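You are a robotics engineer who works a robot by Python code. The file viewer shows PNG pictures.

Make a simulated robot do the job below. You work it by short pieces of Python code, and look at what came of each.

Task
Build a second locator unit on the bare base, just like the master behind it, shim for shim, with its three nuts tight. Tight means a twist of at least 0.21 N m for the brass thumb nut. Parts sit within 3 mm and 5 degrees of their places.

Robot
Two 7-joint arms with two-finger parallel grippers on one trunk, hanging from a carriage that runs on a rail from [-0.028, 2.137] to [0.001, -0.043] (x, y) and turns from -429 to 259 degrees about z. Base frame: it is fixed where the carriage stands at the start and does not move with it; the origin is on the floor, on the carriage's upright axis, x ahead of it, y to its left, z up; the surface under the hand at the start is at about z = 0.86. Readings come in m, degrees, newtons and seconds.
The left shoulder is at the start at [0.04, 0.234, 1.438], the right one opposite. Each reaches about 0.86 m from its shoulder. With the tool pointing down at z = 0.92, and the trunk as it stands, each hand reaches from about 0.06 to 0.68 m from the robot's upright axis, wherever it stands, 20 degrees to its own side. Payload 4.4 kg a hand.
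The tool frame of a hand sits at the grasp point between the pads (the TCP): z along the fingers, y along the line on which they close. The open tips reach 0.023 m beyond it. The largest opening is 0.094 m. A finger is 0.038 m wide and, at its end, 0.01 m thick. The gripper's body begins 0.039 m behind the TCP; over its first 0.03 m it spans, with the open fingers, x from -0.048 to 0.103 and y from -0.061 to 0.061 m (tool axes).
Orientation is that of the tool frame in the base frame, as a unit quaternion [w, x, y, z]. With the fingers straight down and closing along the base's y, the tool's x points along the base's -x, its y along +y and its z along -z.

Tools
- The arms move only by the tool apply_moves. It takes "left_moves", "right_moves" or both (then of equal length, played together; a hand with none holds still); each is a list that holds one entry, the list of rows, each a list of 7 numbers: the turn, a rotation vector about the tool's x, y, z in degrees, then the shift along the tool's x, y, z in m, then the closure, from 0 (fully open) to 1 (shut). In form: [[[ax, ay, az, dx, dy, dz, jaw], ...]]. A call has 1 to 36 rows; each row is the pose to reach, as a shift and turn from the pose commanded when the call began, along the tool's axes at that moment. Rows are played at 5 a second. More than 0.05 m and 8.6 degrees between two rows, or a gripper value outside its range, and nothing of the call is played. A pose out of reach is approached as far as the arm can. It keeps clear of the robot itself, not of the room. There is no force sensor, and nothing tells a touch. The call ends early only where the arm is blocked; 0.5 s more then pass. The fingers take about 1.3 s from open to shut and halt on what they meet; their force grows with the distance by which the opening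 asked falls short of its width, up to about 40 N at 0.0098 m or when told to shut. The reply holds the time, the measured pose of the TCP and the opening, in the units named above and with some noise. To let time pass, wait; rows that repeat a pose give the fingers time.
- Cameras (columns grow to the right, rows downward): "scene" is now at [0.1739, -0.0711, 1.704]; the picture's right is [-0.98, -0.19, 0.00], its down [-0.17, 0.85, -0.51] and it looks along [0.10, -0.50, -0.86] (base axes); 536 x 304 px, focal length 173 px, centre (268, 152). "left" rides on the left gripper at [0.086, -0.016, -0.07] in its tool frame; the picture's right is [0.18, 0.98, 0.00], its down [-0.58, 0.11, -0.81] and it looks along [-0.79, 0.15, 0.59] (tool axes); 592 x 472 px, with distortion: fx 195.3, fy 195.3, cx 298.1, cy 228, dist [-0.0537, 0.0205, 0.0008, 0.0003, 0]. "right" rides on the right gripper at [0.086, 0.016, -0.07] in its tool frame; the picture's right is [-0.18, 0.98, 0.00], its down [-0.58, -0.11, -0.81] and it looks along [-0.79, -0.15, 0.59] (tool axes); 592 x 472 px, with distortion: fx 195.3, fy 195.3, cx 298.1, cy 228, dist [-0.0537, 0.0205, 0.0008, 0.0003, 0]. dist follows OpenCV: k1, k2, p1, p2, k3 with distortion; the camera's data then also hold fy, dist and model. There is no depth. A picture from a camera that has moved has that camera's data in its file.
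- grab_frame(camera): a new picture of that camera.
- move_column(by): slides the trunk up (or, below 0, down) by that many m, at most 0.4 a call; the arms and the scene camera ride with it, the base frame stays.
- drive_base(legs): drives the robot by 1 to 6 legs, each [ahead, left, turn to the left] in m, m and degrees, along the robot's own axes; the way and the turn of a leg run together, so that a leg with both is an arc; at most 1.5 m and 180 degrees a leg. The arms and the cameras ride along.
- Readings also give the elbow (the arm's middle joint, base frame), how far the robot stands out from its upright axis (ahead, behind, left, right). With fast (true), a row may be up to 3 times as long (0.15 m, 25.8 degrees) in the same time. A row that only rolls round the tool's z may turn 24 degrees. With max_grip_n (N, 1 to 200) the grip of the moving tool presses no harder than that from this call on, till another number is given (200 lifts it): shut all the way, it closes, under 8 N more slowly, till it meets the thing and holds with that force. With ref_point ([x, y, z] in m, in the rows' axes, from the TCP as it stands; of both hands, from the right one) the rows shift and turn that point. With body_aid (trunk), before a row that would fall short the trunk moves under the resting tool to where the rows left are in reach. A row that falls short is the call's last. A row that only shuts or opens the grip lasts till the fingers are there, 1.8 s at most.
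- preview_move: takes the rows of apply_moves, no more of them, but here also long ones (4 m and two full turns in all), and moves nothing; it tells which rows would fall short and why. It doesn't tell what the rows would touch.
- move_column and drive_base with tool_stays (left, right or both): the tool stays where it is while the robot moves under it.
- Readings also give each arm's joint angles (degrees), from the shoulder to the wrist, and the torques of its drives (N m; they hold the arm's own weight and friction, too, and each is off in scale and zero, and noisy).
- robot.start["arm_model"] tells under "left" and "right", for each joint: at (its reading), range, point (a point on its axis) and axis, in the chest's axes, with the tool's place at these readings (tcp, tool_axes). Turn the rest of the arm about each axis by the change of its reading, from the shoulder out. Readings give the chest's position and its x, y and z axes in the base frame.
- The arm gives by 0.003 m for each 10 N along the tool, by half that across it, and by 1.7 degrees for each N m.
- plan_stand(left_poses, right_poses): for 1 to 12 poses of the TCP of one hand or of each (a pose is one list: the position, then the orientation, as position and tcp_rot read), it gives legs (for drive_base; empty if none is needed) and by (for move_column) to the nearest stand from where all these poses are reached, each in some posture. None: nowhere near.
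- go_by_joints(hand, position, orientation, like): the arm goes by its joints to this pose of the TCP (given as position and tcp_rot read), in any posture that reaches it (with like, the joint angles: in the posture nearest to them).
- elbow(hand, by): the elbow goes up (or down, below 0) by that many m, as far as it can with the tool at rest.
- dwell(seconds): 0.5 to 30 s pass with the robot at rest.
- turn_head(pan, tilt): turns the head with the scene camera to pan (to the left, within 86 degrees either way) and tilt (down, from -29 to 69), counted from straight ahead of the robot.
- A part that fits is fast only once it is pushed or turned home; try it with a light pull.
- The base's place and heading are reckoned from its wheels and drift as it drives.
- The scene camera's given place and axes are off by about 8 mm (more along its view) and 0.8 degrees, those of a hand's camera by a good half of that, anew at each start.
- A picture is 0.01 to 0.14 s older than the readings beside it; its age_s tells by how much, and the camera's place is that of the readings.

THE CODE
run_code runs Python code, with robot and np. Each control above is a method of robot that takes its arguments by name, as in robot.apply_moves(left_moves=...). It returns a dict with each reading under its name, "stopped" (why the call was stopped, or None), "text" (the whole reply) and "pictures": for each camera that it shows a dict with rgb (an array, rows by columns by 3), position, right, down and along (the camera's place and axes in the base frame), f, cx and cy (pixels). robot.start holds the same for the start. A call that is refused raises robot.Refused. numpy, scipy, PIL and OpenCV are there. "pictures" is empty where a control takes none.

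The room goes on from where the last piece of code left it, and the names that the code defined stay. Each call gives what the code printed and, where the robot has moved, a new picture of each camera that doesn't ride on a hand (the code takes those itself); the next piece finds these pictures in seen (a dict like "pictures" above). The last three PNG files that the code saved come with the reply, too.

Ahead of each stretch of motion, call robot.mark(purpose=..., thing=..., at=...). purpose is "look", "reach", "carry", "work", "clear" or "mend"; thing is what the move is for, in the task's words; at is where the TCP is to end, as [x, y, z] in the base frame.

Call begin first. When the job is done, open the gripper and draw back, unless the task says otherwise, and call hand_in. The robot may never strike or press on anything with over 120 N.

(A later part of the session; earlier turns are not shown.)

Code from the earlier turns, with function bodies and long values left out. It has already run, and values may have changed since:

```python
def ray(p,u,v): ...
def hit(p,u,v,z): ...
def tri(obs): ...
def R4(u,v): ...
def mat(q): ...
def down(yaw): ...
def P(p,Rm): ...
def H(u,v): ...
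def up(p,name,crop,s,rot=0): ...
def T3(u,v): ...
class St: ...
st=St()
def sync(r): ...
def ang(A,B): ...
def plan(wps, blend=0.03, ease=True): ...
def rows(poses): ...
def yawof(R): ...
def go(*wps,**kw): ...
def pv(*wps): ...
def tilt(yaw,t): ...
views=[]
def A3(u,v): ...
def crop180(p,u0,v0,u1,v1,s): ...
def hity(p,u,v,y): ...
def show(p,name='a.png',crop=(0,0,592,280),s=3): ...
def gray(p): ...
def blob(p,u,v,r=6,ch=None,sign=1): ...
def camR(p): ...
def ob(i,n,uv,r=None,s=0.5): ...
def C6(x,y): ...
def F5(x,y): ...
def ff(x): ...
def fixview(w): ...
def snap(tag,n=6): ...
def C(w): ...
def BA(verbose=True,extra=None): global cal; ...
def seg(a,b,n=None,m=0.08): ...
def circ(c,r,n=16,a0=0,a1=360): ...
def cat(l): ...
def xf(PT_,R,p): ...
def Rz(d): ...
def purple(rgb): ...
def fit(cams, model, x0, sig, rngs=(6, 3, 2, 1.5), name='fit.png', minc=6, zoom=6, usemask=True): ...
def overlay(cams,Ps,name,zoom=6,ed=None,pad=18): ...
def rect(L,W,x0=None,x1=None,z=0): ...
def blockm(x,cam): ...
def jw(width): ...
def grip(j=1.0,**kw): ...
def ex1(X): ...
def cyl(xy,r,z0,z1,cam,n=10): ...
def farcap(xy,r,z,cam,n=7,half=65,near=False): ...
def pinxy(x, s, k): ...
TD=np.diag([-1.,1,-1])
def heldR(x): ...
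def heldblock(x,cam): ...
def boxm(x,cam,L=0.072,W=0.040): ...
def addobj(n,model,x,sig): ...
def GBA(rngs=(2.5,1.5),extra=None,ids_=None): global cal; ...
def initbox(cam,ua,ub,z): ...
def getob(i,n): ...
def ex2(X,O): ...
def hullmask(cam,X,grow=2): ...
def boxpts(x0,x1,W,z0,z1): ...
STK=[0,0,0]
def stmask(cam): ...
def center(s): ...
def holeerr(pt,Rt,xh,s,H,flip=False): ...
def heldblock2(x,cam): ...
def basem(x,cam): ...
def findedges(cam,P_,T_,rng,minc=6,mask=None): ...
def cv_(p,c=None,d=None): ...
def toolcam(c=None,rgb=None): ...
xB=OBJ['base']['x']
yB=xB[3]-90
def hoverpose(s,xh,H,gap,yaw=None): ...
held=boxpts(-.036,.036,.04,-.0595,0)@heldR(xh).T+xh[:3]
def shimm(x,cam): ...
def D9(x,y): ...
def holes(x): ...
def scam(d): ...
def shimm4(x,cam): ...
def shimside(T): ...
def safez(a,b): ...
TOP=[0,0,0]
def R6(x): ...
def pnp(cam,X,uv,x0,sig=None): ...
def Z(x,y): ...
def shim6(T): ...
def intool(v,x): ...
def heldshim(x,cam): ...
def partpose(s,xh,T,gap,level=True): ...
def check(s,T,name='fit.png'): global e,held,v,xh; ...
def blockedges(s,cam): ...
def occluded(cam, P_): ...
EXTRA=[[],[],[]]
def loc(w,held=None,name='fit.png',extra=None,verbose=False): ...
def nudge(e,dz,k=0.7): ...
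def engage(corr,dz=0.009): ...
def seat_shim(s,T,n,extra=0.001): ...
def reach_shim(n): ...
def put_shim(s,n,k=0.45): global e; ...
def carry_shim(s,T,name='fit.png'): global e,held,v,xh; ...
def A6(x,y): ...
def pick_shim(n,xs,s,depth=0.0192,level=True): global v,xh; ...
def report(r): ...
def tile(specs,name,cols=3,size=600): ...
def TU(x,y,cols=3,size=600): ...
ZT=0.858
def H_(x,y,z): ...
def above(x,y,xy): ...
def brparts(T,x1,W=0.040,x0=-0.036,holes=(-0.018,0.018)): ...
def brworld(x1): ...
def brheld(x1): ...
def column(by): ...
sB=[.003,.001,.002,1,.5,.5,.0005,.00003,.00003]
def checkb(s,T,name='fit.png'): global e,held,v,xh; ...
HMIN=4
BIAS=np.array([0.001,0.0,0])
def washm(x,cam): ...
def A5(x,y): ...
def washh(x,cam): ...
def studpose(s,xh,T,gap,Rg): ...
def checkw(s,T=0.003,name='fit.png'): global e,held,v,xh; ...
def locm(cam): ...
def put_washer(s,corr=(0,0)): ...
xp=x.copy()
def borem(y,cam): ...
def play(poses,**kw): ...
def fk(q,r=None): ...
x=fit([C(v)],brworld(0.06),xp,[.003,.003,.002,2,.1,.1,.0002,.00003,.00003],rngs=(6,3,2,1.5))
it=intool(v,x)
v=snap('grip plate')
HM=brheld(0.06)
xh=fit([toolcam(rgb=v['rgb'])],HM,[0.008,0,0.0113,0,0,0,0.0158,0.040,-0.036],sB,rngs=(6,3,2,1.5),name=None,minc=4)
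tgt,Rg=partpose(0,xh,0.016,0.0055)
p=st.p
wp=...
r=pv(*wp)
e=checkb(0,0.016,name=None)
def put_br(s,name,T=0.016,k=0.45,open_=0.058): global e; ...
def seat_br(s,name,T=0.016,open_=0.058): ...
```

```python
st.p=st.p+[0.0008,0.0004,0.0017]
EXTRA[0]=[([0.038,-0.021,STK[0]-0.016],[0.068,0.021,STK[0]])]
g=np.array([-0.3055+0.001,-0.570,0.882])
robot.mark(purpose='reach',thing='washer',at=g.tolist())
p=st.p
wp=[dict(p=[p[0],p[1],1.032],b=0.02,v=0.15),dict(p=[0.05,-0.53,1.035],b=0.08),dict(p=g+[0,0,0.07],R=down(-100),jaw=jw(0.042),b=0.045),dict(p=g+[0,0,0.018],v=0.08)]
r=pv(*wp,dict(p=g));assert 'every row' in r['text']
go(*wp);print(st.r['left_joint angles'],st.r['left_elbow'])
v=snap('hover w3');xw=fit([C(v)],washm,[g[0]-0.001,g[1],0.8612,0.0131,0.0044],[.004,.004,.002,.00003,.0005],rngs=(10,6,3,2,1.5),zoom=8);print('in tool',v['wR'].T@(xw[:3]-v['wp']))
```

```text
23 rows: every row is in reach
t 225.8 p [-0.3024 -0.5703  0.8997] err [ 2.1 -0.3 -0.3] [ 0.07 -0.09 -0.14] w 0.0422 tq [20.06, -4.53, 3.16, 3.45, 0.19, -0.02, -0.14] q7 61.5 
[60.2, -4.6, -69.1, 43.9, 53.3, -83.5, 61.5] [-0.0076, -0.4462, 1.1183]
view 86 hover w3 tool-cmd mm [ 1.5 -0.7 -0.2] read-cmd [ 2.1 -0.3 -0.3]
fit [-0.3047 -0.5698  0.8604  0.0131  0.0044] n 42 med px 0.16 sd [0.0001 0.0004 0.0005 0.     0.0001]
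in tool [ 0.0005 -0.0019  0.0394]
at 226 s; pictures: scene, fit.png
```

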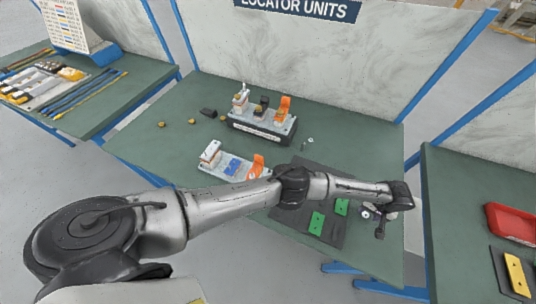

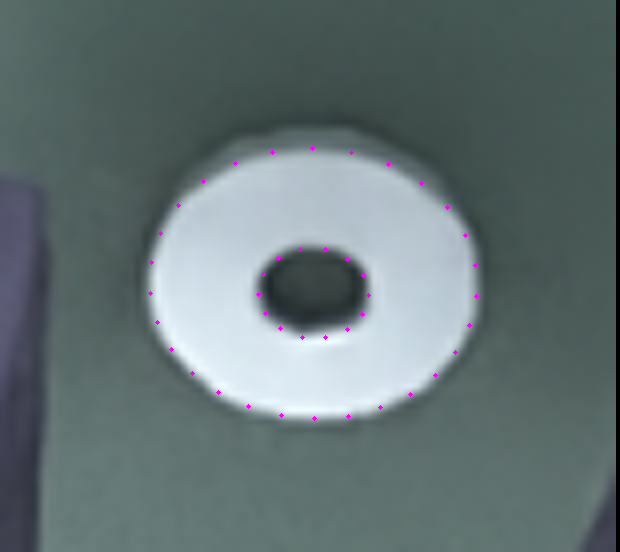

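```python
def pick_washer(s):
    global xh,v
    d=xw[:3]-v['wp']
    g=st.p+[d[0]*0.6,d[1]*0.6,0];g[2]=0.8803-(v['wp'][2]-st.p[2])*0.5
    go(dict(p=g+[0,0,0.006],v=0.04,b=0.002),dict(p=g,v=0.02))
    v=snap('at washer');x=fit([C(v)],washm,xw,[.003,.003,.003,.00003,.001],rngs=(8,4,2,1.5),name=None);it=v['wR'].T@(x[:3]-v['wp']);print('in tool',it)
    assert it[2]<0.0222 and v['wp'][2]<0.884,'high'
    robot.mark(purpose='carry',thing='washer',at=[*pinxy(xB,s,0).tolist(),float(xB[2]+STK[s]+0.0245)])
    grip(1.0)
    v=snap('grip washer')
    xh=fit([toolcam(rgb=v['rgb'])],washh,[it[0],0,0.0206,0,0,0.013,0.0044],[.003,.001,.00005,1.5,1.5,.0003,.001],rngs=(6,3,2,1.5),name='c.png',zoom=8)
    assert 0.021<st.r['left_gripper_width']<0.027
pick_washer(0)
Rg=down(yB);tgt=studpose(0,xh,0.003,0.0055,Rg);p=st.p
wp=[dict(p=p+[0,0,0.07],b=0.04,v=0.14),dict(p=[-0.05,-0.52,1.03],R=Rg,b=0.06),dict(p=tgt+[0,0,0.024],b=0.01,v=0.2),dict(p=tgt,v=0.035)]
go(*wp);print(st.r['left_joint angles'],st.r['left_elbow'])
e=checkw(0)
```

```text
t 227.1 p [-0.3062 -0.5684  0.8827] err [-0.6  1.1  2.3] [-0.09 -0.07 -0.3 ] w 0.0419 tq [18.87, -3.53, 2.47, 3.34, 0.1, 0.13, -0.03] q7 59.8 
view 87 at washer tool-cmd mm [-1.2  0.9  3. ] read-cmd [-0.6  1.1  2.3]
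fit [-0.3059 -0.5695  0.8615  0.0131  0.0045] n 42 med px 0.13 sd [0.0001 0.0004 0.0004 0.     0.0001]
in tool [-0.0008  0.001   0.022 ]
t 228.1 p [-0.306  -0.5688  0.8827] err [-0.4  0.7  2.3] [0.   0.   0.18] w 0.023 tq [18.67, -3.76, 2.46, 3.15, 0.19, -0.18, -0.03] q7 60.3 
view 88 grip washer tool-cmd mm [-0.9  0.3  2.5] read-cmd [-0.4  0.7  2.3]
fit [ 0.0022 -0.0001  0.0206  0.6445  0.0492  0.013   0.0045] n 29 med px 0.14 sd [0.0001 0.0001 0.0001 1.0239 0.8709 0.0002 0.0001]
t 233.1 p [ 0.3631 -0.504   1.014 ] err [ 0.1 -0.2  0.9] [ 0.   -0.16 -0.15] w 0.023 tq [6.06, 15.98, 4.16, -0.76, 0.17, -0.03, -0.02] q7 49.0 
[32.1, 108.1, -68.0, 124.3, 83.3, -53.1, 49.0] [0.5326, -0.3086, 1.3723]
view 89 washer over st0 tool-cmd mm [-0.1 -0.5  1.3] read-cmd [ 0.1 -0.2  0.9]
fit [ 0.0035 -0.0004  0.0206 -1.5058  0.7284  0.0132  0.0037] n 25 med px 0.25 sd [0.0002 0.0001 0.0001 2.4782 1.2994 0.0003 0.0001]
loc n 131 med px 0.14 vis-cmd mm [-0.  -0.7  0.4] rot [-0.04 -0.17 -0.28] blk [-0.   0.1 -0.5 -0.5 -0.3  0. ]
 off mm [0.79 0.65] gap 5.9
at 233 s; pictures: scene, c.png, b.png, fit.png
```

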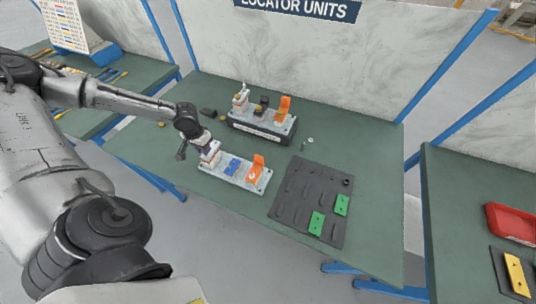

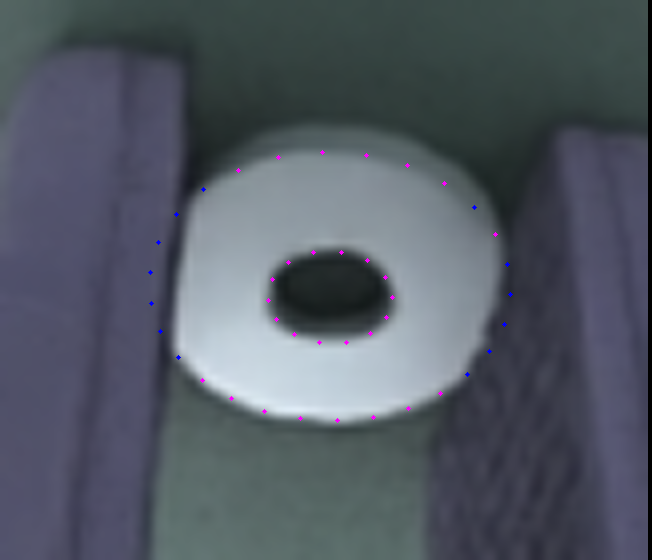

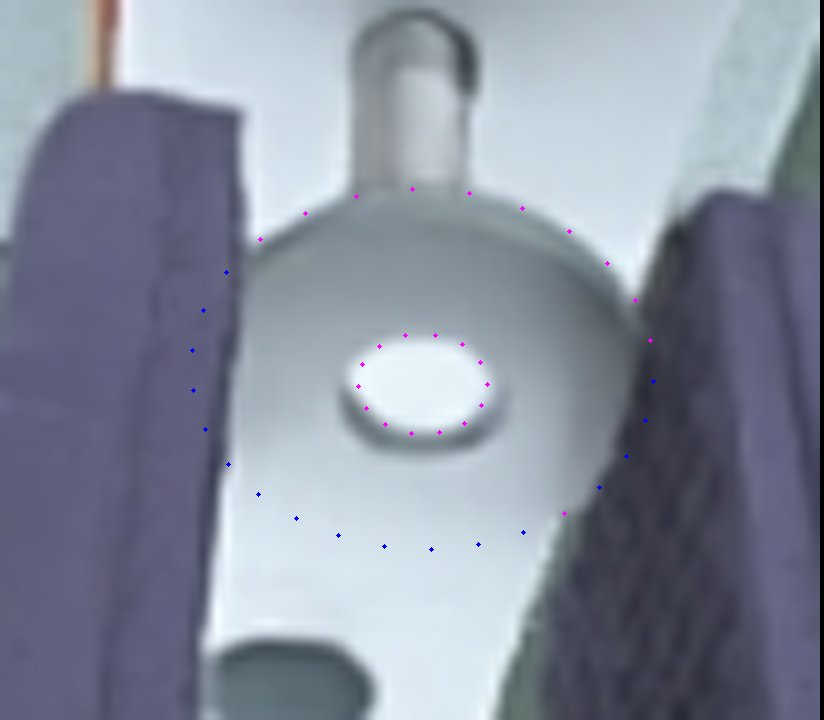

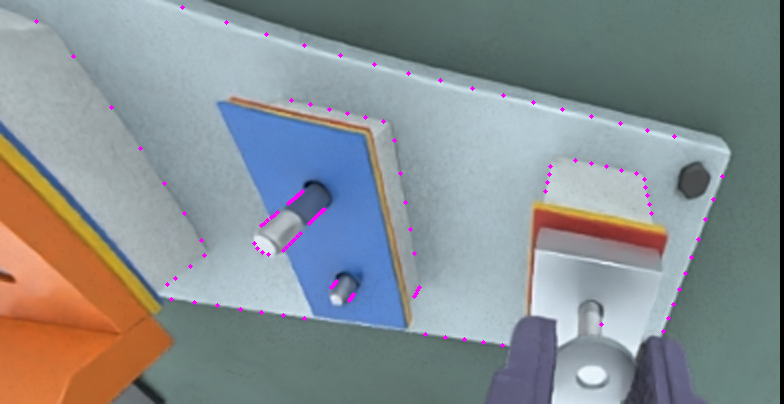

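```python
xh=np.array([0.0022,-0.0001,0.0206,0,0,0.013,0.0045])
def checkw(s,T=0.003,name='fit.png'):
    global held,e,v
    v=snap('washer over st%d'%s)
    held=boxpts(-.013,.013,.026,-T,0)@TD.T+xh[:3]
    pt,Rt=loc(v,held,name=None);q=pt+Rt@xh[:3];e=q[:2]-pinxy(xB,s,0);print(' off mm',(e*1000).round(2),'gap',round((q[2]-T-xB[2]-xB[13+2*s])*1000,1))
    overlay([toolcam(rgb=v['rgb'])],[washh(xh,None)[0]],'b.png',8);return e
go(dict(p=st.p+[-0.0007,0.0003,-0.0037],v=0.012))
e=checkw(0)
```

```text
t 234.2 p [ 0.3606 -0.5032  1.0088] err [-1.7  0.3 -0.6] [ 0.    0.   -0.15] w 0.023 tq [6.27, 16.34, 4.43, -1.21, 0.15, -0.2, -0.03] q7 49.7 
view 90 washer over st0 tool-cmd mm [-1.5 -0.4 -0.9] read-cmd [-1.7  0.3 -0.6]
loc n 131 med px 0.14 vis-cmd mm [-0.9  0.1 -1.5] rot [-0.08 -0.09 -0.3 ] blk [-0.   0.2 -0.5 -0.5 -0.3  0. ]
 off mm [-0.5   0.39] gap 0.3
at 234 s; pictures: scene, b.png
```

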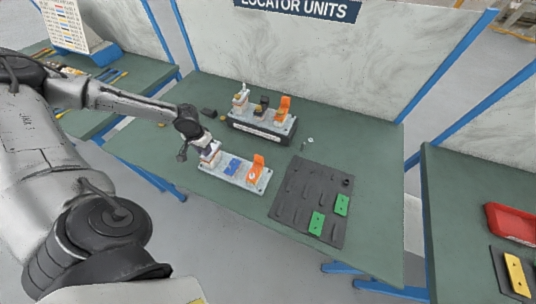

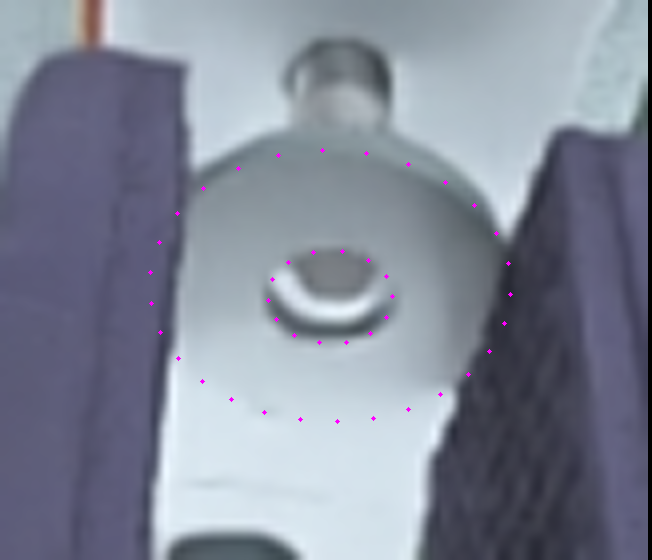

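```python
def put_washer(s,corr=(0,0),dz=0.005):
    engage(corr,dz);e=checkw(s)
    assert v['vp'][2]-xh[2]-0.003<xB[2]+xB[13+2*s]-0.0025,'not on'
    dz=(v['vp'][2]-0.0236)-(xB[2]+STK[s])-0.001
    go(dict(p=st.p+[0,0,-dz],v=0.035))
    w=snap('washer down');up(w,'c.png',(230,120,370,260),4)
    robot.mark(purpose='clear',thing='washer',at=st.p.tolist())
    grip(jw(0.042))
put_washer(0,(0.0002,-0.0001))
g=np.array([0.0165+0.0005,-0.766,0.902])
robot.mark(purpose='reach',thing='locating pin',at=g.tolist())
p=st.p
wp=[dict(p=[p[0],p[1],1.033],b=0.02,v=0.15),dict(p=[0.10,-0.62,1.035],R=down(-92),b=0.08),dict(p=g+[-0.003,0.003,0.10],R=down(-95),jaw=jw(0.04),b=0.045),dict(p=g+[0,0,0.042],v=0.09)]
r=pv(*wp,dict(p=g));assert 'every row' in r['text']
go(*wp);print(st.r['left_joint angles'],st.r['left_elbow'])
v=snap('hover pin');up(v,'a.png',(220,60,400,260),5)
```

```text
t 235.2 p [ 0.3619 -0.5039  1.0048] err [-0.6 -0.3  0.4] [ 0.    0.   -0.15] w 0.023 tq [6.26, 16.31, 4.15, -1.0, 0.12, -0.06, -0.02] q7 49.9 
view 91 washer over st0 tool-cmd mm [-1.3 -0.7 -0.1] read-cmd [-0.6 -0.3  0.4]
loc n 133 med px 0.13 vis-cmd mm [-0.8 -0.1 -0.6] rot [ 0.01 -0.15 -0.26] blk [ 0.   0.  -0.5 -0.5 -0.3  0.1]
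 off mm [-0.28  0.13] gap -3.8
t 236.5 p [ 0.3624 -0.5036  0.9845] err [-0.1  0.  -0.9] [ 0.    0.   -0.15] w 0.023 tq [6.38, 16.79, 3.88, -1.12, 0.23, -0.02, -0.11] q7 51.0 
view 92 washer down tool-cmd mm [-0.6  0.1 -0.9] read-cmd [-0.1  0.  -0.9]
t 237.3 p [ 0.3628 -0.5039  0.9852] err [ 0.3 -0.3 -0.2] [ 0.    0.   -0.15] w 0.0416 tq [6.55, 16.13, 3.69, -0.45, 0.32, 0.02, -0.1] q7 50.9 
18 rows: every row is in reach
t 241.1 p [ 0.0143 -0.7648  0.9447] err [-2.7  1.2  0.7] [-0.15  0.17 -0.11] w 0.0401 tq [19.48, 4.83, 4.36, 2.79, 0.14, -0.05, 0.0] q7 41.4 
[59.2, 33.9, -60.2, 59.5, 62.7, -86.3, 41.4] [0.2333, -0.5221, 1.1393]
view 93 hover pin tool-cmd mm [-3.2  0.7  0.2] read-cmd [-2.7  1.2  0.7]
at 241 s; pictures: scene, b.png, c.png, a.png
```

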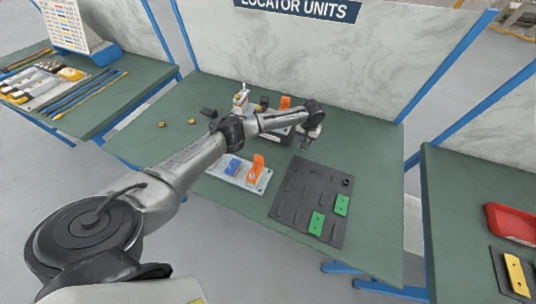

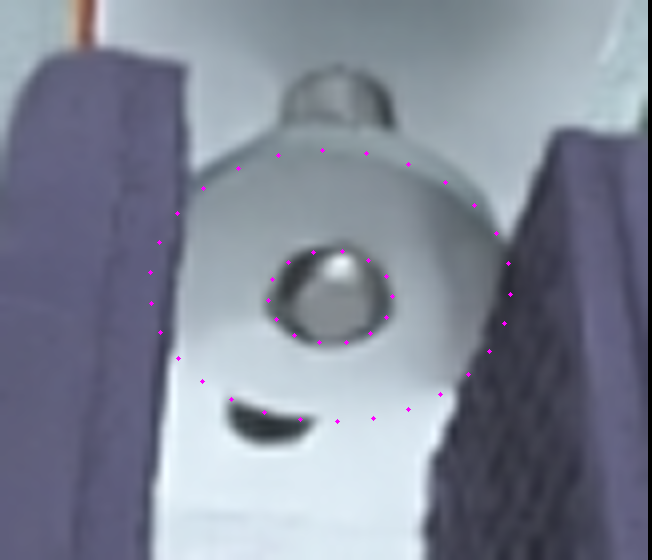

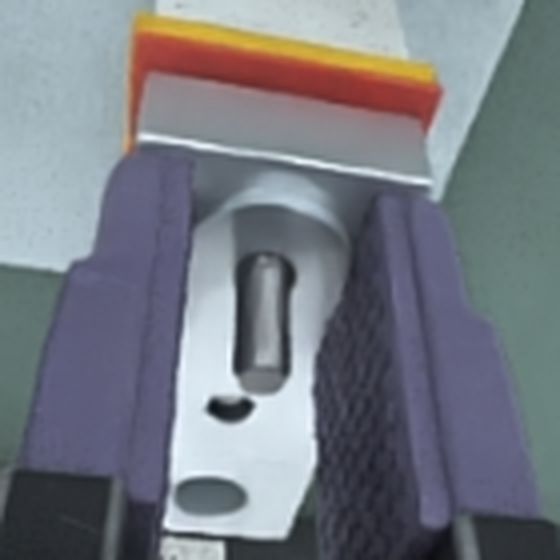

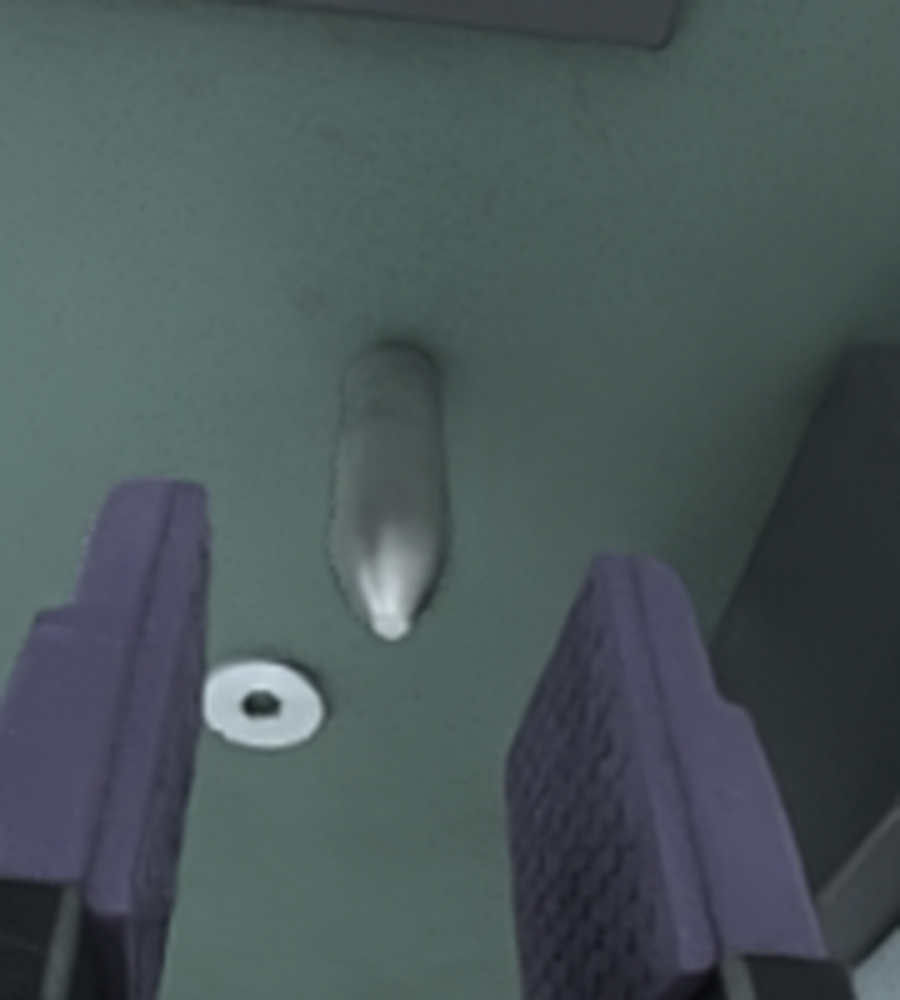

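```python
def P5(x,y): return (220+x/5-.5,60+y/5-.5)
c=C(v);a=hit(c,*P5(392,343),ZT);d=(a-c['position'])[:2];d/=np.linalg.norm(d);pc=a[:2]+d*0.008;print(a,pc)
def pinm(x,cam): return cat(cyl(x[:2],x[2],ZT+0.003,ZT+0.033,cam,12)+[farcap(x[:2],x[2],ZT,cam,8,60,near=True)])
xpin=fit([c],pinm,[*pc,0.008],[.003,.003,.001],rngs=(3,2,1.5),minc=2.5,zoom=8)
def alongxy(c,uv,xy):
    o,d=ray(c,*uv);return o+d*((np.array(xy)-o[:2])@d[:2]/(d[:2]@d[:2]))
print('tip',alongxy(c,P5(391,627),xpin[:2]),'shoulder',alongxy(c,P5(391,525),xpin[:2]))
print('tri',tri([(c,*P5(391,627)),(C(views[22]),*T3(38,826)),(C(views[5]),*T3(481,721))]))
print('w1',hit(c,*P5(261,704),0.861))
cm=C(views[1]);up(views[1],'b.png',(350,155,400,215),14,180)
ypin=-0.7913-0.0684
for n,(u,v_) in dict(tip=(681,301),footL=(645,390),footR=(678,390),nuttop=(545,337)).items(): print(n,hity(cm,*A3(u,v_),ypin if n!='nuttop' else -0.7913))
```

```text
[ 0.0146 -0.7603  0.858 ] [ 0.0154 -0.7683]
fit [ 0.0155 -0.7674  0.0081] n 32 med px 0.14 sd [0.0001 0.0002 0.0001]
tip [ 0.0154 -0.7674  0.9153] shoulder [ 0.0153 -0.7674  0.8945]
tri (array([ 0.0149, -0.7683,  0.9111]), [array([-0.8, -3.5]), array([1.6, 0.5]), array([-0.3,  0.7])])
w1 [-0.0055 -0.8397  0.861 ]
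tip [ 0.3655 -0.8597  1.075 ]
footL [ 0.3738 -0.8597  1.0314]
footR [ 0.3575 -0.8597  1.0341]
nuttop [ 0.3817 -0.7913  1.0518]
at 241 s; pictures: fit.png, b.png
```

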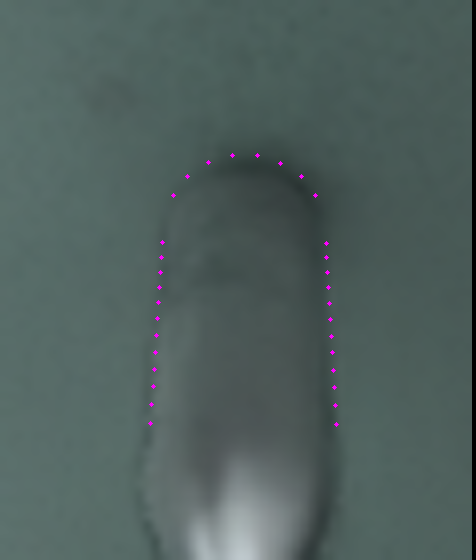

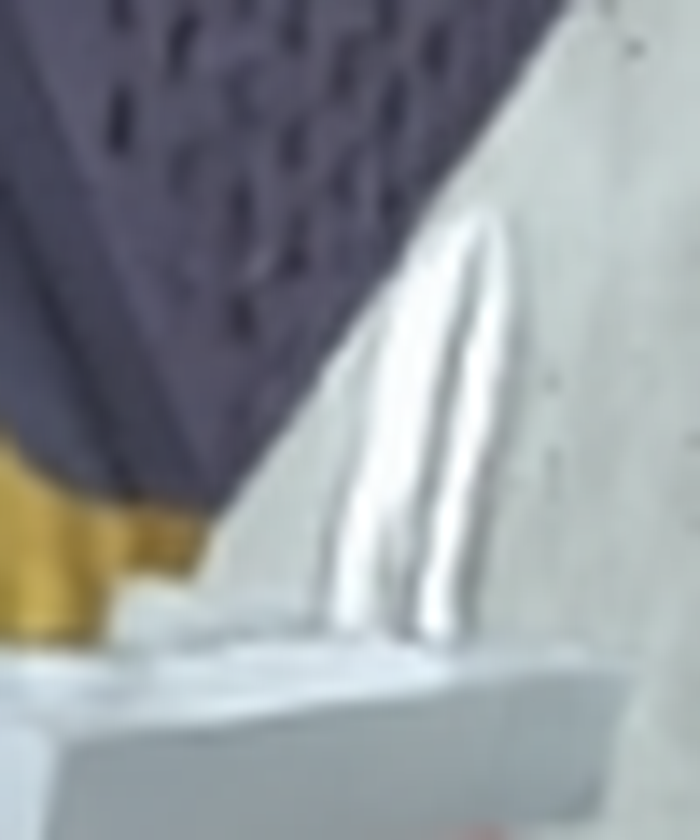

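```python
g=np.array([xpin[0]+0.0014,xpin[1]-0.0005,0.899])
go(dict(p=g+[0,0,0.02],v=0.07,b=0.005),dict(p=g,jaw=jw(0.032),v=0.04))
v=snap('at pin');x=fit([C(v)],pinm,xpin,[.003,.003,.00005],rngs=(5,3,2,1.5),minc=2.5,name=None);it=v['wR'].T@(np.r_[x[:2],ZT]-v['wp']);print('foot in tool',it)
assert abs(it[1])<0.003
robot.mark(purpose='carry',thing='locating pin',at=[0.3627,-0.570,0.988])
grip(1.0)
v=snap('grip pin');up(v,'a.png',(240,110,370,260),7)
```

```text
t 243.3 p [ 0.0158 -0.7683  0.8991] err [-1.1 -0.4  0.1] [-0.08  0.08  0.06] w 0.0348 tq [19.66, 4.53, 4.04, 2.24, 0.18, -0.1, -0.13] q7 38.0 
view 94 at pin tool-cmd mm [-0.7 -0.6  0.3] read-cmd [-1.1 -0.4  0.1]
fit [ 0.0165 -0.7701  0.0081] n 29 med px 0.25 sd [0.0001 0.0002 0.0001]
foot in tool [-0.0014  0.0005  0.0413]
t 244.1 p [ 0.0159 -0.7683  0.899 ] err [-1.  -0.4  0. ] [-0.08  0.08  0.06] w 0.0145 tq [19.57, 4.62, 3.89, 2.59, 0.19, -0.12, -0.05] q7 38.0 
view 95 grip pin tool-cmd mm [-0.6 -0.6  0.2] read-cmd [-1.  -0.4  0. ]
at 244 s; pictures: scene, a.png
```

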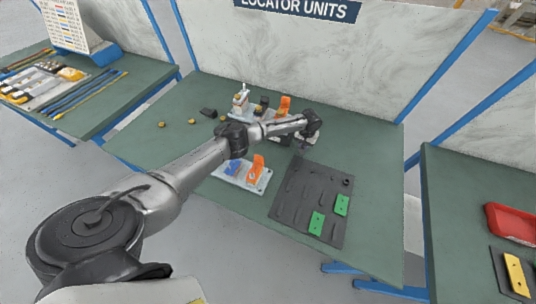

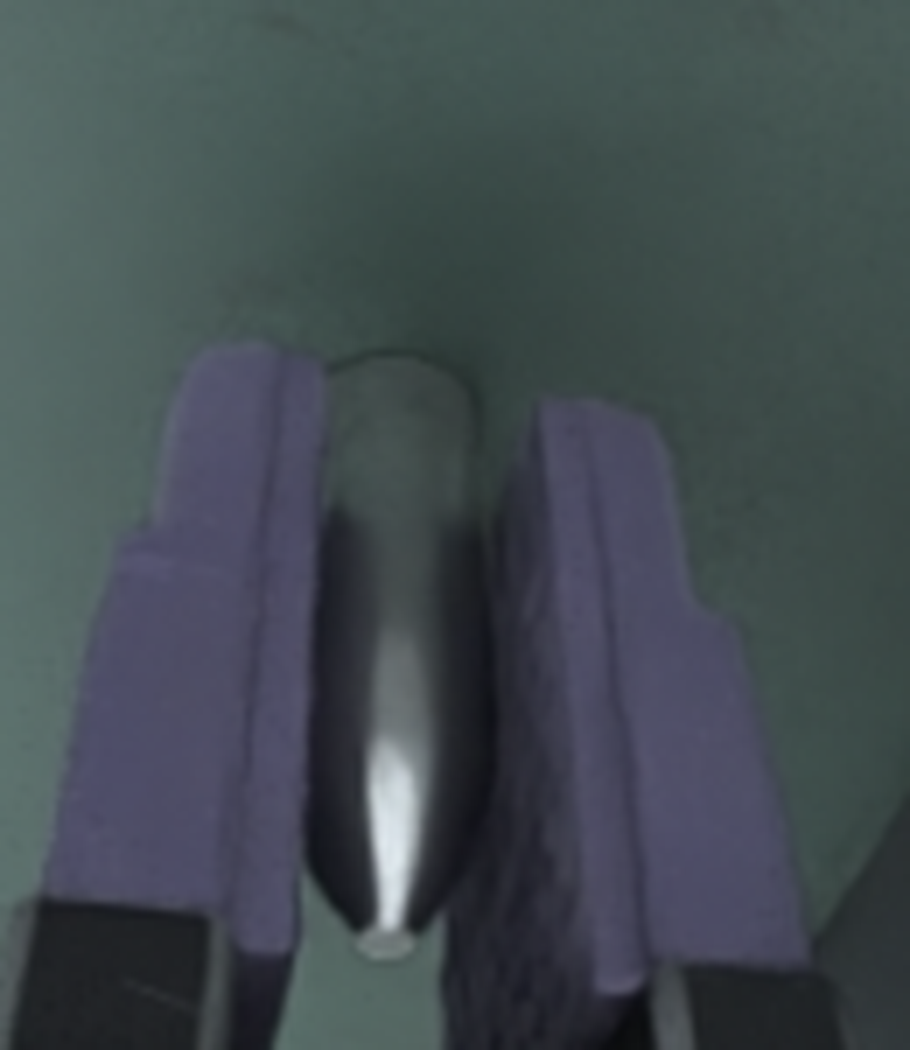

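```python
tc=toolcam()
def G7(x,y): return (240+x/7-.5,110+y/7-.5)
for zf in (0.0402,0.0412):
    a=hit(tc,*G7(392,353),zf);d=(a-tc['position'])[:2];d/=np.linalg.norm(d);print(zf,a[:2]+d*0.008,[hit(tc,*G7(387,943),zf-L_)[:2] for L_ in (0.055,0.056,0.057)])
foot=np.array([-0.001,0,0.0405])
Rg=down(yB);bc=np.r_[center(0),xB[2]+STK[0]]+Rz(yB)@[0.0504,0,0];print(bc)
tgt=bc-Rg@foot+[0,0,0.021]+BIAS;p=st.p
wp=[dict(p=p+[0,0,0.10],b=0.05,v=0.16),dict(p=[0.12,-0.66,1.055],R=Rg,b=0.06),dict(p=tgt+[0,0,0.022],b=0.012,v=0.2),dict(p=tgt,v=0.035)]
go(*wp);print(st.r['left_joint angles'],st.r['left_elbow'])
v=snap('pin over bore');up(v,'a.png',(240,60,380,260),6)
```

```text
0.0402 [ 0.     -0.0001] [array([-0.001 ,  0.0002]), array([ 0.0006, -0.0001]), array([ 0.0022, -0.0003])]
0.0412 [-0.0007  0.    ] [array([-0.0027,  0.0005]), array([-0.001 ,  0.0002]), array([ 0.0006, -0.0001])]
[ 0.3627 -0.5701  0.9602]
t 248.1 p [ 0.3627 -0.568   1.023 ] err [-1.   1.1  1.3] [-0.08 -0.08 -0.23] w 0.0145 tq [7.58, 16.7, 5.11, -1.62, 0.15, -0.02, -0.03] q7 42.7 
[32.2, 101.9, -59.3, 114.0, 88.5, -61.7, 42.7] [0.5323, -0.3331, 1.338]
view 96 pin over bore tool-cmd mm [-1.   0.3  1.2] read-cmd [-1.   1.1  1.3]
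at 248 s; pictures: scene, a.png
```

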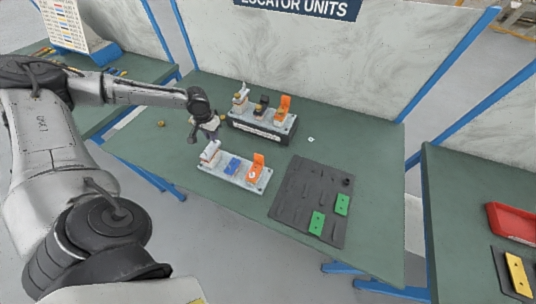

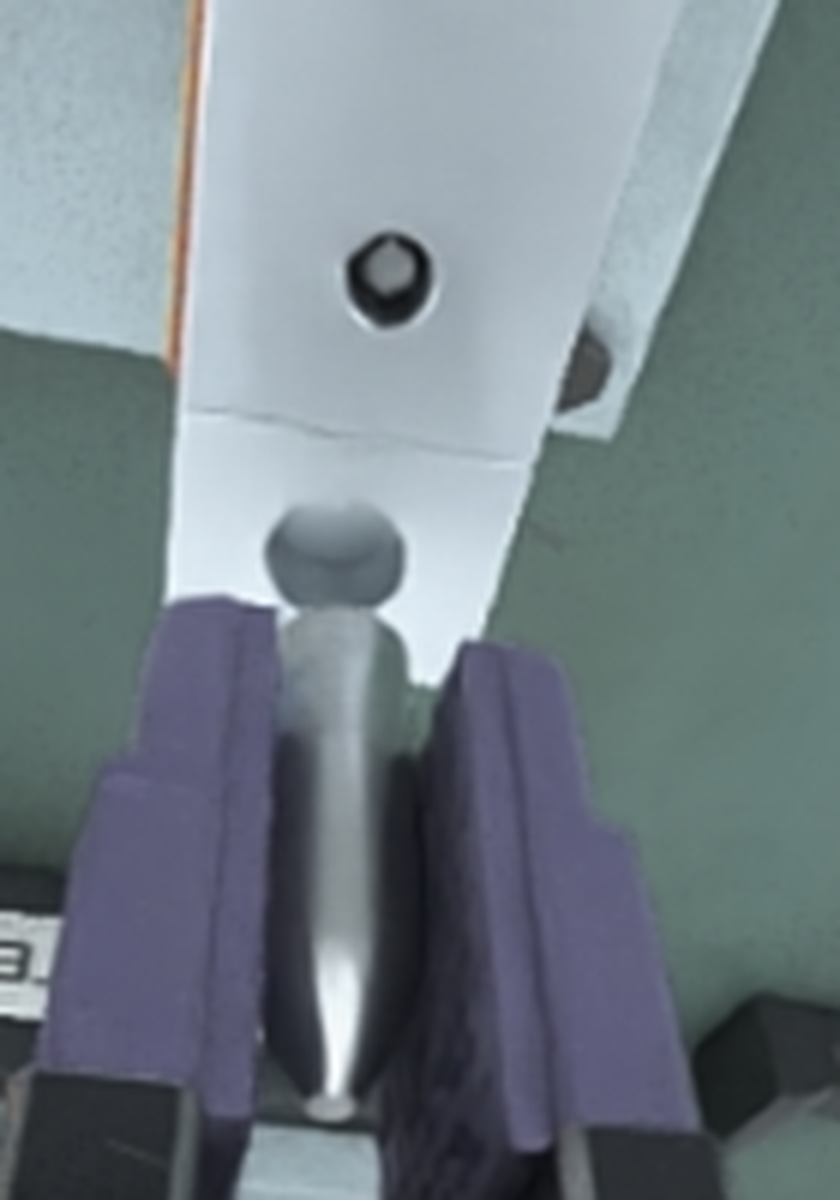

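```python
def plateh(x,cam):
    return xf(cat([seg((0.0,-0.02,0),(0.062,-0.02,0),14),seg((0.0,0.02,0),(0.062,0.02,0),14),circ((0.018,0,0),0.0045,14),circ((0.0504,0,0),x[4],24)]),heldR([0,0,0,x[3],0,0]),np.array(x[:3]))
def checkpin(name='fit.png'):
    global v,xq
    tcv=toolcam(rgb=v['rgb']);tcv['mask']=hullmask(tcv,np.r_[circ(foot,0.008)[0],circ(foot-[0,0,0.04],0.008)[0]],2)
    p0=v['wR'].T@(np.r_[center(0),0.9607]-v['wp'])
    xq=fit([tcv],plateh,[*p0,0,0.0084],[.003,.003,.001,2,.0004],rngs=(5,3,2,1.5),name=name,minc=4)
    b=xq[:3]+heldR([0,0,0,xq[3],0,0])@[0.0504,0,0];off=v['wR']@(foot-b);print('bore in tool',b,'pin-bore mm (base)',(off*1000).round(2));return off
foot=np.array([-0.0004,0,0.0407])
off=checkpin()
```

```text
fit [ 0.0488 -0.0006  0.0623  0.733   0.0084] n 59 med px 0.13 sd [0.0002 0.0001 0.0003 0.1584 0.0001]
bore in tool [-0.0016  0.      0.0623] pin-bore mm (base) [-0.07  1.26 21.63]
at 248 s; pictures: fit.png
```

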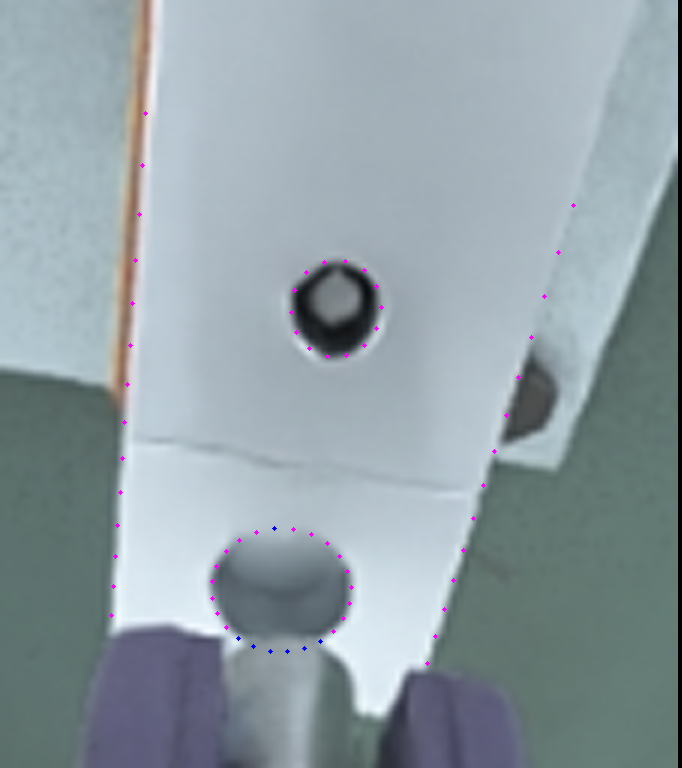

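```python
def plateh(x,cam):
    return xf(cat([seg((0.0,-0.02,0),(0.062,-0.02,0),14),seg((0.022,0.02,0),(0.062,0.02,0),10),circ((0.018,0,0),0.0045,14),circ((0.0504,0,0),x[4],24)]),heldR([0,0,0,x[3],0,0]),np.array(x[:3]))
off=checkpin(None)
go(dict(p=st.p+[-off[0]*0.6,-off[1]*0.7,-0.012],v=0.03,b=0.002),dict(p=st.p+[-off[0]*0.6,-off[1]*0.7,-0.018],v=0.018))
v=snap('pin near');off=checkpin()
```

```text
fit [ 0.0487 -0.0007  0.0624  0.834   0.0084] n 54 med px 0.16 sd [0.0002 0.0001 0.0004 0.1867 0.0001]
bore in tool [-0.0017  0.0001  0.0624] pin-bore mm (base) [-0.1   1.3  21.71]
t 249.5 p [ 0.3616 -0.5698  1.0041] err [-2.2  0.2  0.4] [-0.16 -0.   -0.23] w 0.0145 tq [7.89, 17.81, 5.45, -1.39, 0.14, -0.2, -0.04] q7 43.3 
view 97 pin near tool-cmd mm [-2.5  0.4  0.3] read-cmd [-2.2  0.2  0.4]
fit [0.0502 0.0005 0.0427 0.428  0.0086] n 38 med px 0.22 sd [0.0002 0.0001 0.0003 0.2534 0.0002]
bore in tool [-0.0002  0.0009  0.0427] pin-bore mm (base) [-0.86 -0.2   2.03]
at 250 s; pictures: scene, fit.png
```

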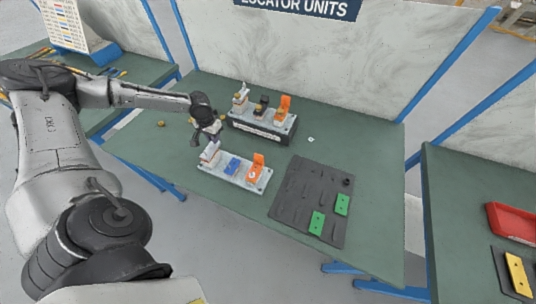

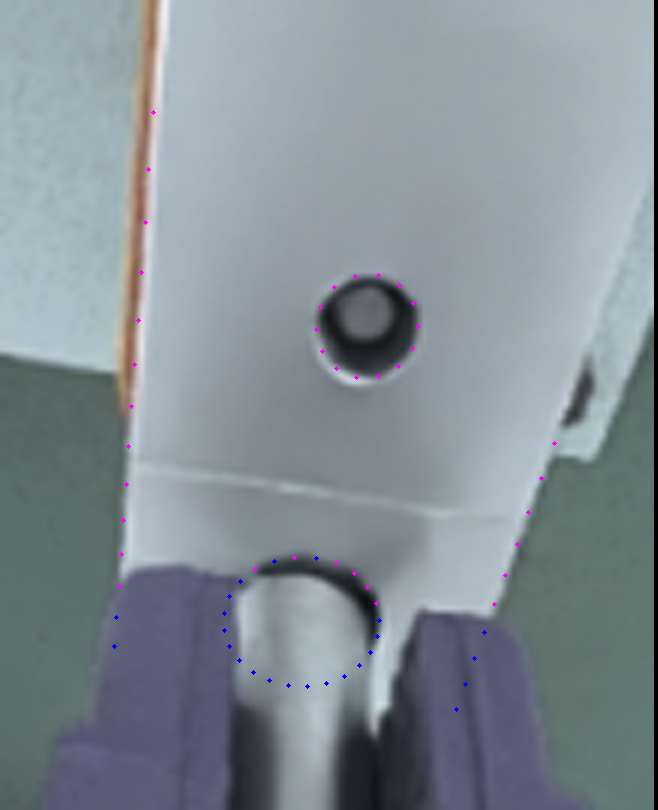

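```python
engage((0.0006,0.0001),0.0065)
v=snap('pin in');off=checkpin()
```

```text
t 250.8 p [ 0.3628 -0.5681  0.9976] err [-1.6  1.8  0.4] [-0.16 -0.   -0.23] w 0.0145 tq [7.86, 17.46, 5.13, -1.62, 0.17, -0.06, -0.06] q7 43.3 
view 98 pin in tool-cmd mm [-1.5  0.3  0.5] read-cmd [-1.6  1.8  0.4]
fit [ 0.0498 -0.0011  0.0366  0.453   0.0084] n 31 med px 0.24 sd [0.0002 0.0001 0.0003 0.2568 0.0004]
bore in tool [-0.0006 -0.0007  0.0366] pin-bore mm (base) [ 0.73  0.19 -4.1 ]
at 251 s; pictures: scene, fit.png
```

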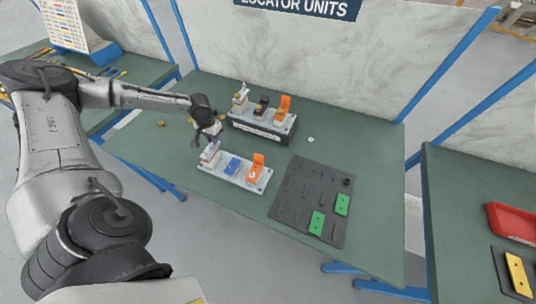

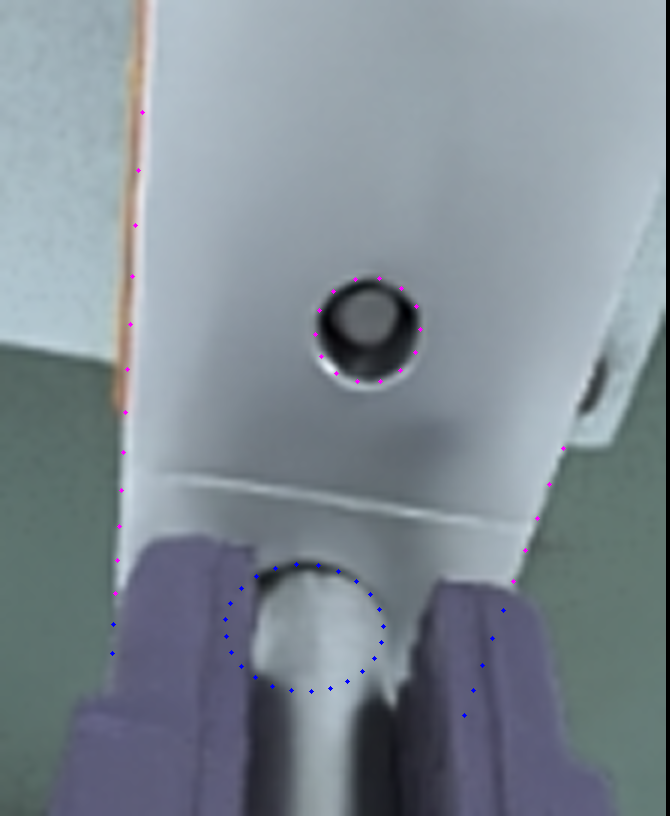

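```python
robot.mark(purpose='work',thing='locating pin',at=[0.3635,-0.57,0.987])
go(dict(p=st.p+[-0.0003,0,-0.0108],v=0.02))
v=snap('pin home');off=checkpin();up(v,'a.png',(240,60,380,260),4)
```

```text
t 251.8 p [ 0.3627 -0.5682  0.9897] err [-1.4  1.7  3.3] [ 0.    0.   -0.23] w 0.0145 tq [6.65, 15.24, 3.88, -2.43, -0.01, 0.07, -0.11] q7 43.5 
view 99 pin home tool-cmd mm [-1.4  0.7  3.1] read-cmd [-1.4  1.7  3.3]
fit [ 0.0499 -0.0009  0.0281  0.3862  0.0084] n 31 med px 0.23 sd [0.0002 0.0001 0.0003 0.2352 0.0004]
bore in tool [-0.0005 -0.0006  0.0281] pin-bore mm (base) [  0.61   0.13 -12.57]
at 252 s; pictures: scene, fit.png, a.png
```

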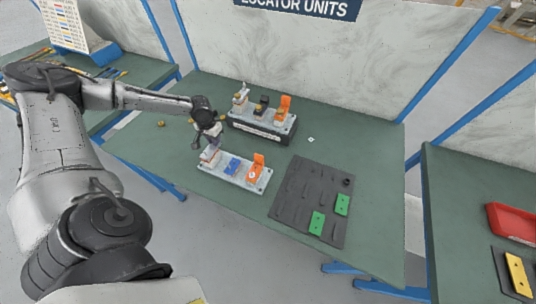

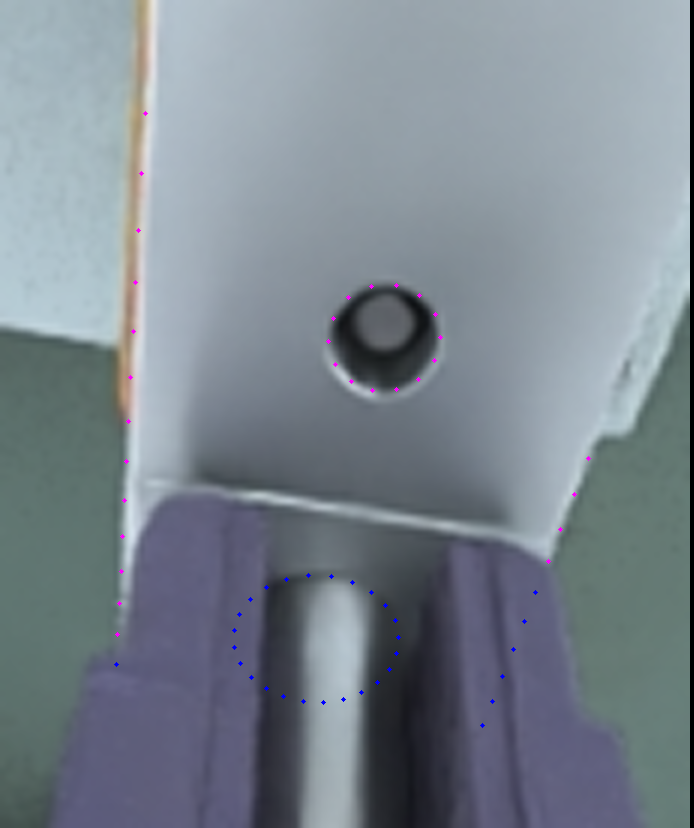

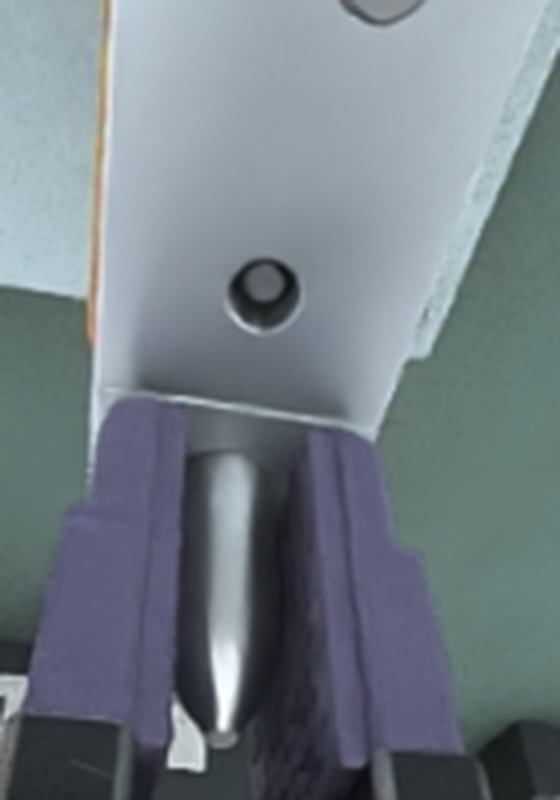

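```python
robot.mark(purpose='clear',thing='locating pin',at=st.p.tolist())
grip(jw(0.04));TOP[0]=1.005
EXTRA[0]=EXTRA[0]+[([0.042,-0.009,STK[0]],[0.059,0.009,STK[0]+0.044])]
qq=np.array(st.r['left_joint angles'],float)
print('max reach',max(np.linalg.norm((lambda P_:P_[5]-P_[1])(fk([0,0,0,a,0,0,0])[2])) for a in range(2,30)))
xk=np.array([0.596,-0.790,0.874,-187.3,0,0,0.016,0.040,-0.036])
def blackgrasp(xk,t=20,xl=0.020):
    Rg=tilt(xk[3],-t);tip=np.r_[(xk[:3]+Rz(xk[3])@[xl,0,0])[:2],0.8588+0.002+0.018*np.sin(np.radians(t))];return tip-Rg@[0,0,0.0233],Rg
g,Rg=blackgrasp(xk);sh=fk(qq)[2][1];print(g,sh)
for dzc in (0.13,0.16,0.19):
    wr=g-Rg@[0,0,0.162];print(dzc,np.linalg.norm(wr+[0,0,dzc]-sh),np.linalg.norm(np.array([-0.0055,-0.8397,1.044+dzc])-sh))
dzc=0.17;p=st.p
wp=[dict(p=[p[0],p[1],1.055],b=0.025,v=0.15),dict(p=g+[0,0,dzc]-Rg@[0,0,0.035],R=Rg,jaw=jw(0.06))]
pv(*wp);pv(*wp,dict(p=g+[0,0,dzc]))
```

```text
t 252.8 p [ 0.3625 -0.5687  0.9863] err [-1.6  1.2 -0.1] [ 0.    0.   -0.23] w 0.0397 tq [7.97, 18.01, 4.94, -0.87, 0.25, -0.1, -0.09] q7 43.6 
max reach 0.7026954740207129
[ 0.5683 -0.7864  0.8889] [ 0.1923 -0.1805  1.2869]
0.13 0.6892916236748071 0.6974583261930467
0.16 0.6848886189600039 0.693233517925963
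0.19 0.6817784818352884 0.6902878413937236
18 rows: every row is in reach
18 rows: every row is in reach
at 253 s; pictures: scene
```

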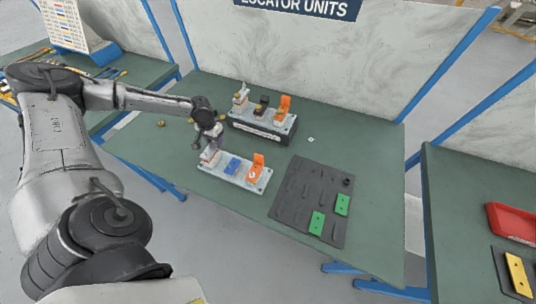

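```python
robot.mark(purpose='reach',thing='black bracket',at=g.tolist())
go(*wp);print(st.r['left_joint angles'],st.r['left_elbow'])
OBST=dict(stud1=(0.362,-0.5016,0.984),pin=(0.363,-0.57,1.004),nose=(0.152,-0.58,0.988),stud3=(0.151,-0.504,0.966),mnut=(0.365,-0.79,1.052),mpin=(0.366,-0.86,1.075),mnose=(0.156,-0.865,1.06))
def armclear(dz=0):
    P_=fk(st.r['left_joint angles'])[2]+[0,0,dz];pts=np.concatenate([np.linspace(P_[1],P_[3],20),np.linspace(P_[3],P_[5],20)])
    print({n:round(float(np.linalg.norm(pts-np.array(o),axis=1).min()),3) for n,o in OBST.items()})
armclear(-dzc)
v=snap('high black');show(v,s=2)
```

```text
t 257.1 p [ 0.5526 -0.7869  1.0948] err [-3.8 -2.   3.1] [-0.24 -0.06  0.04] w 0.0599 tq [12.83, 13.21, 3.58, 1.78, -0.04, 0.03, -0.04] q7 -103.4 
[58.8, 70.1, -42.4, 43.2, 50.4, -89.8, -103.4] [0.4394, -0.4594, 1.2293]
{'stud1': 0.115, 'pin': 0.113, 'nose': 0.308, 'stud3': 0.272, 'mnut': 0.136, 'mpin': 0.156, 'mnose': 0.354}
view 100 high black tool-cmd mm [-3.6 -2.   3.8] read-cmd [-3.8 -2.   3.1]
at 257 s; pictures: scene, a.png
```

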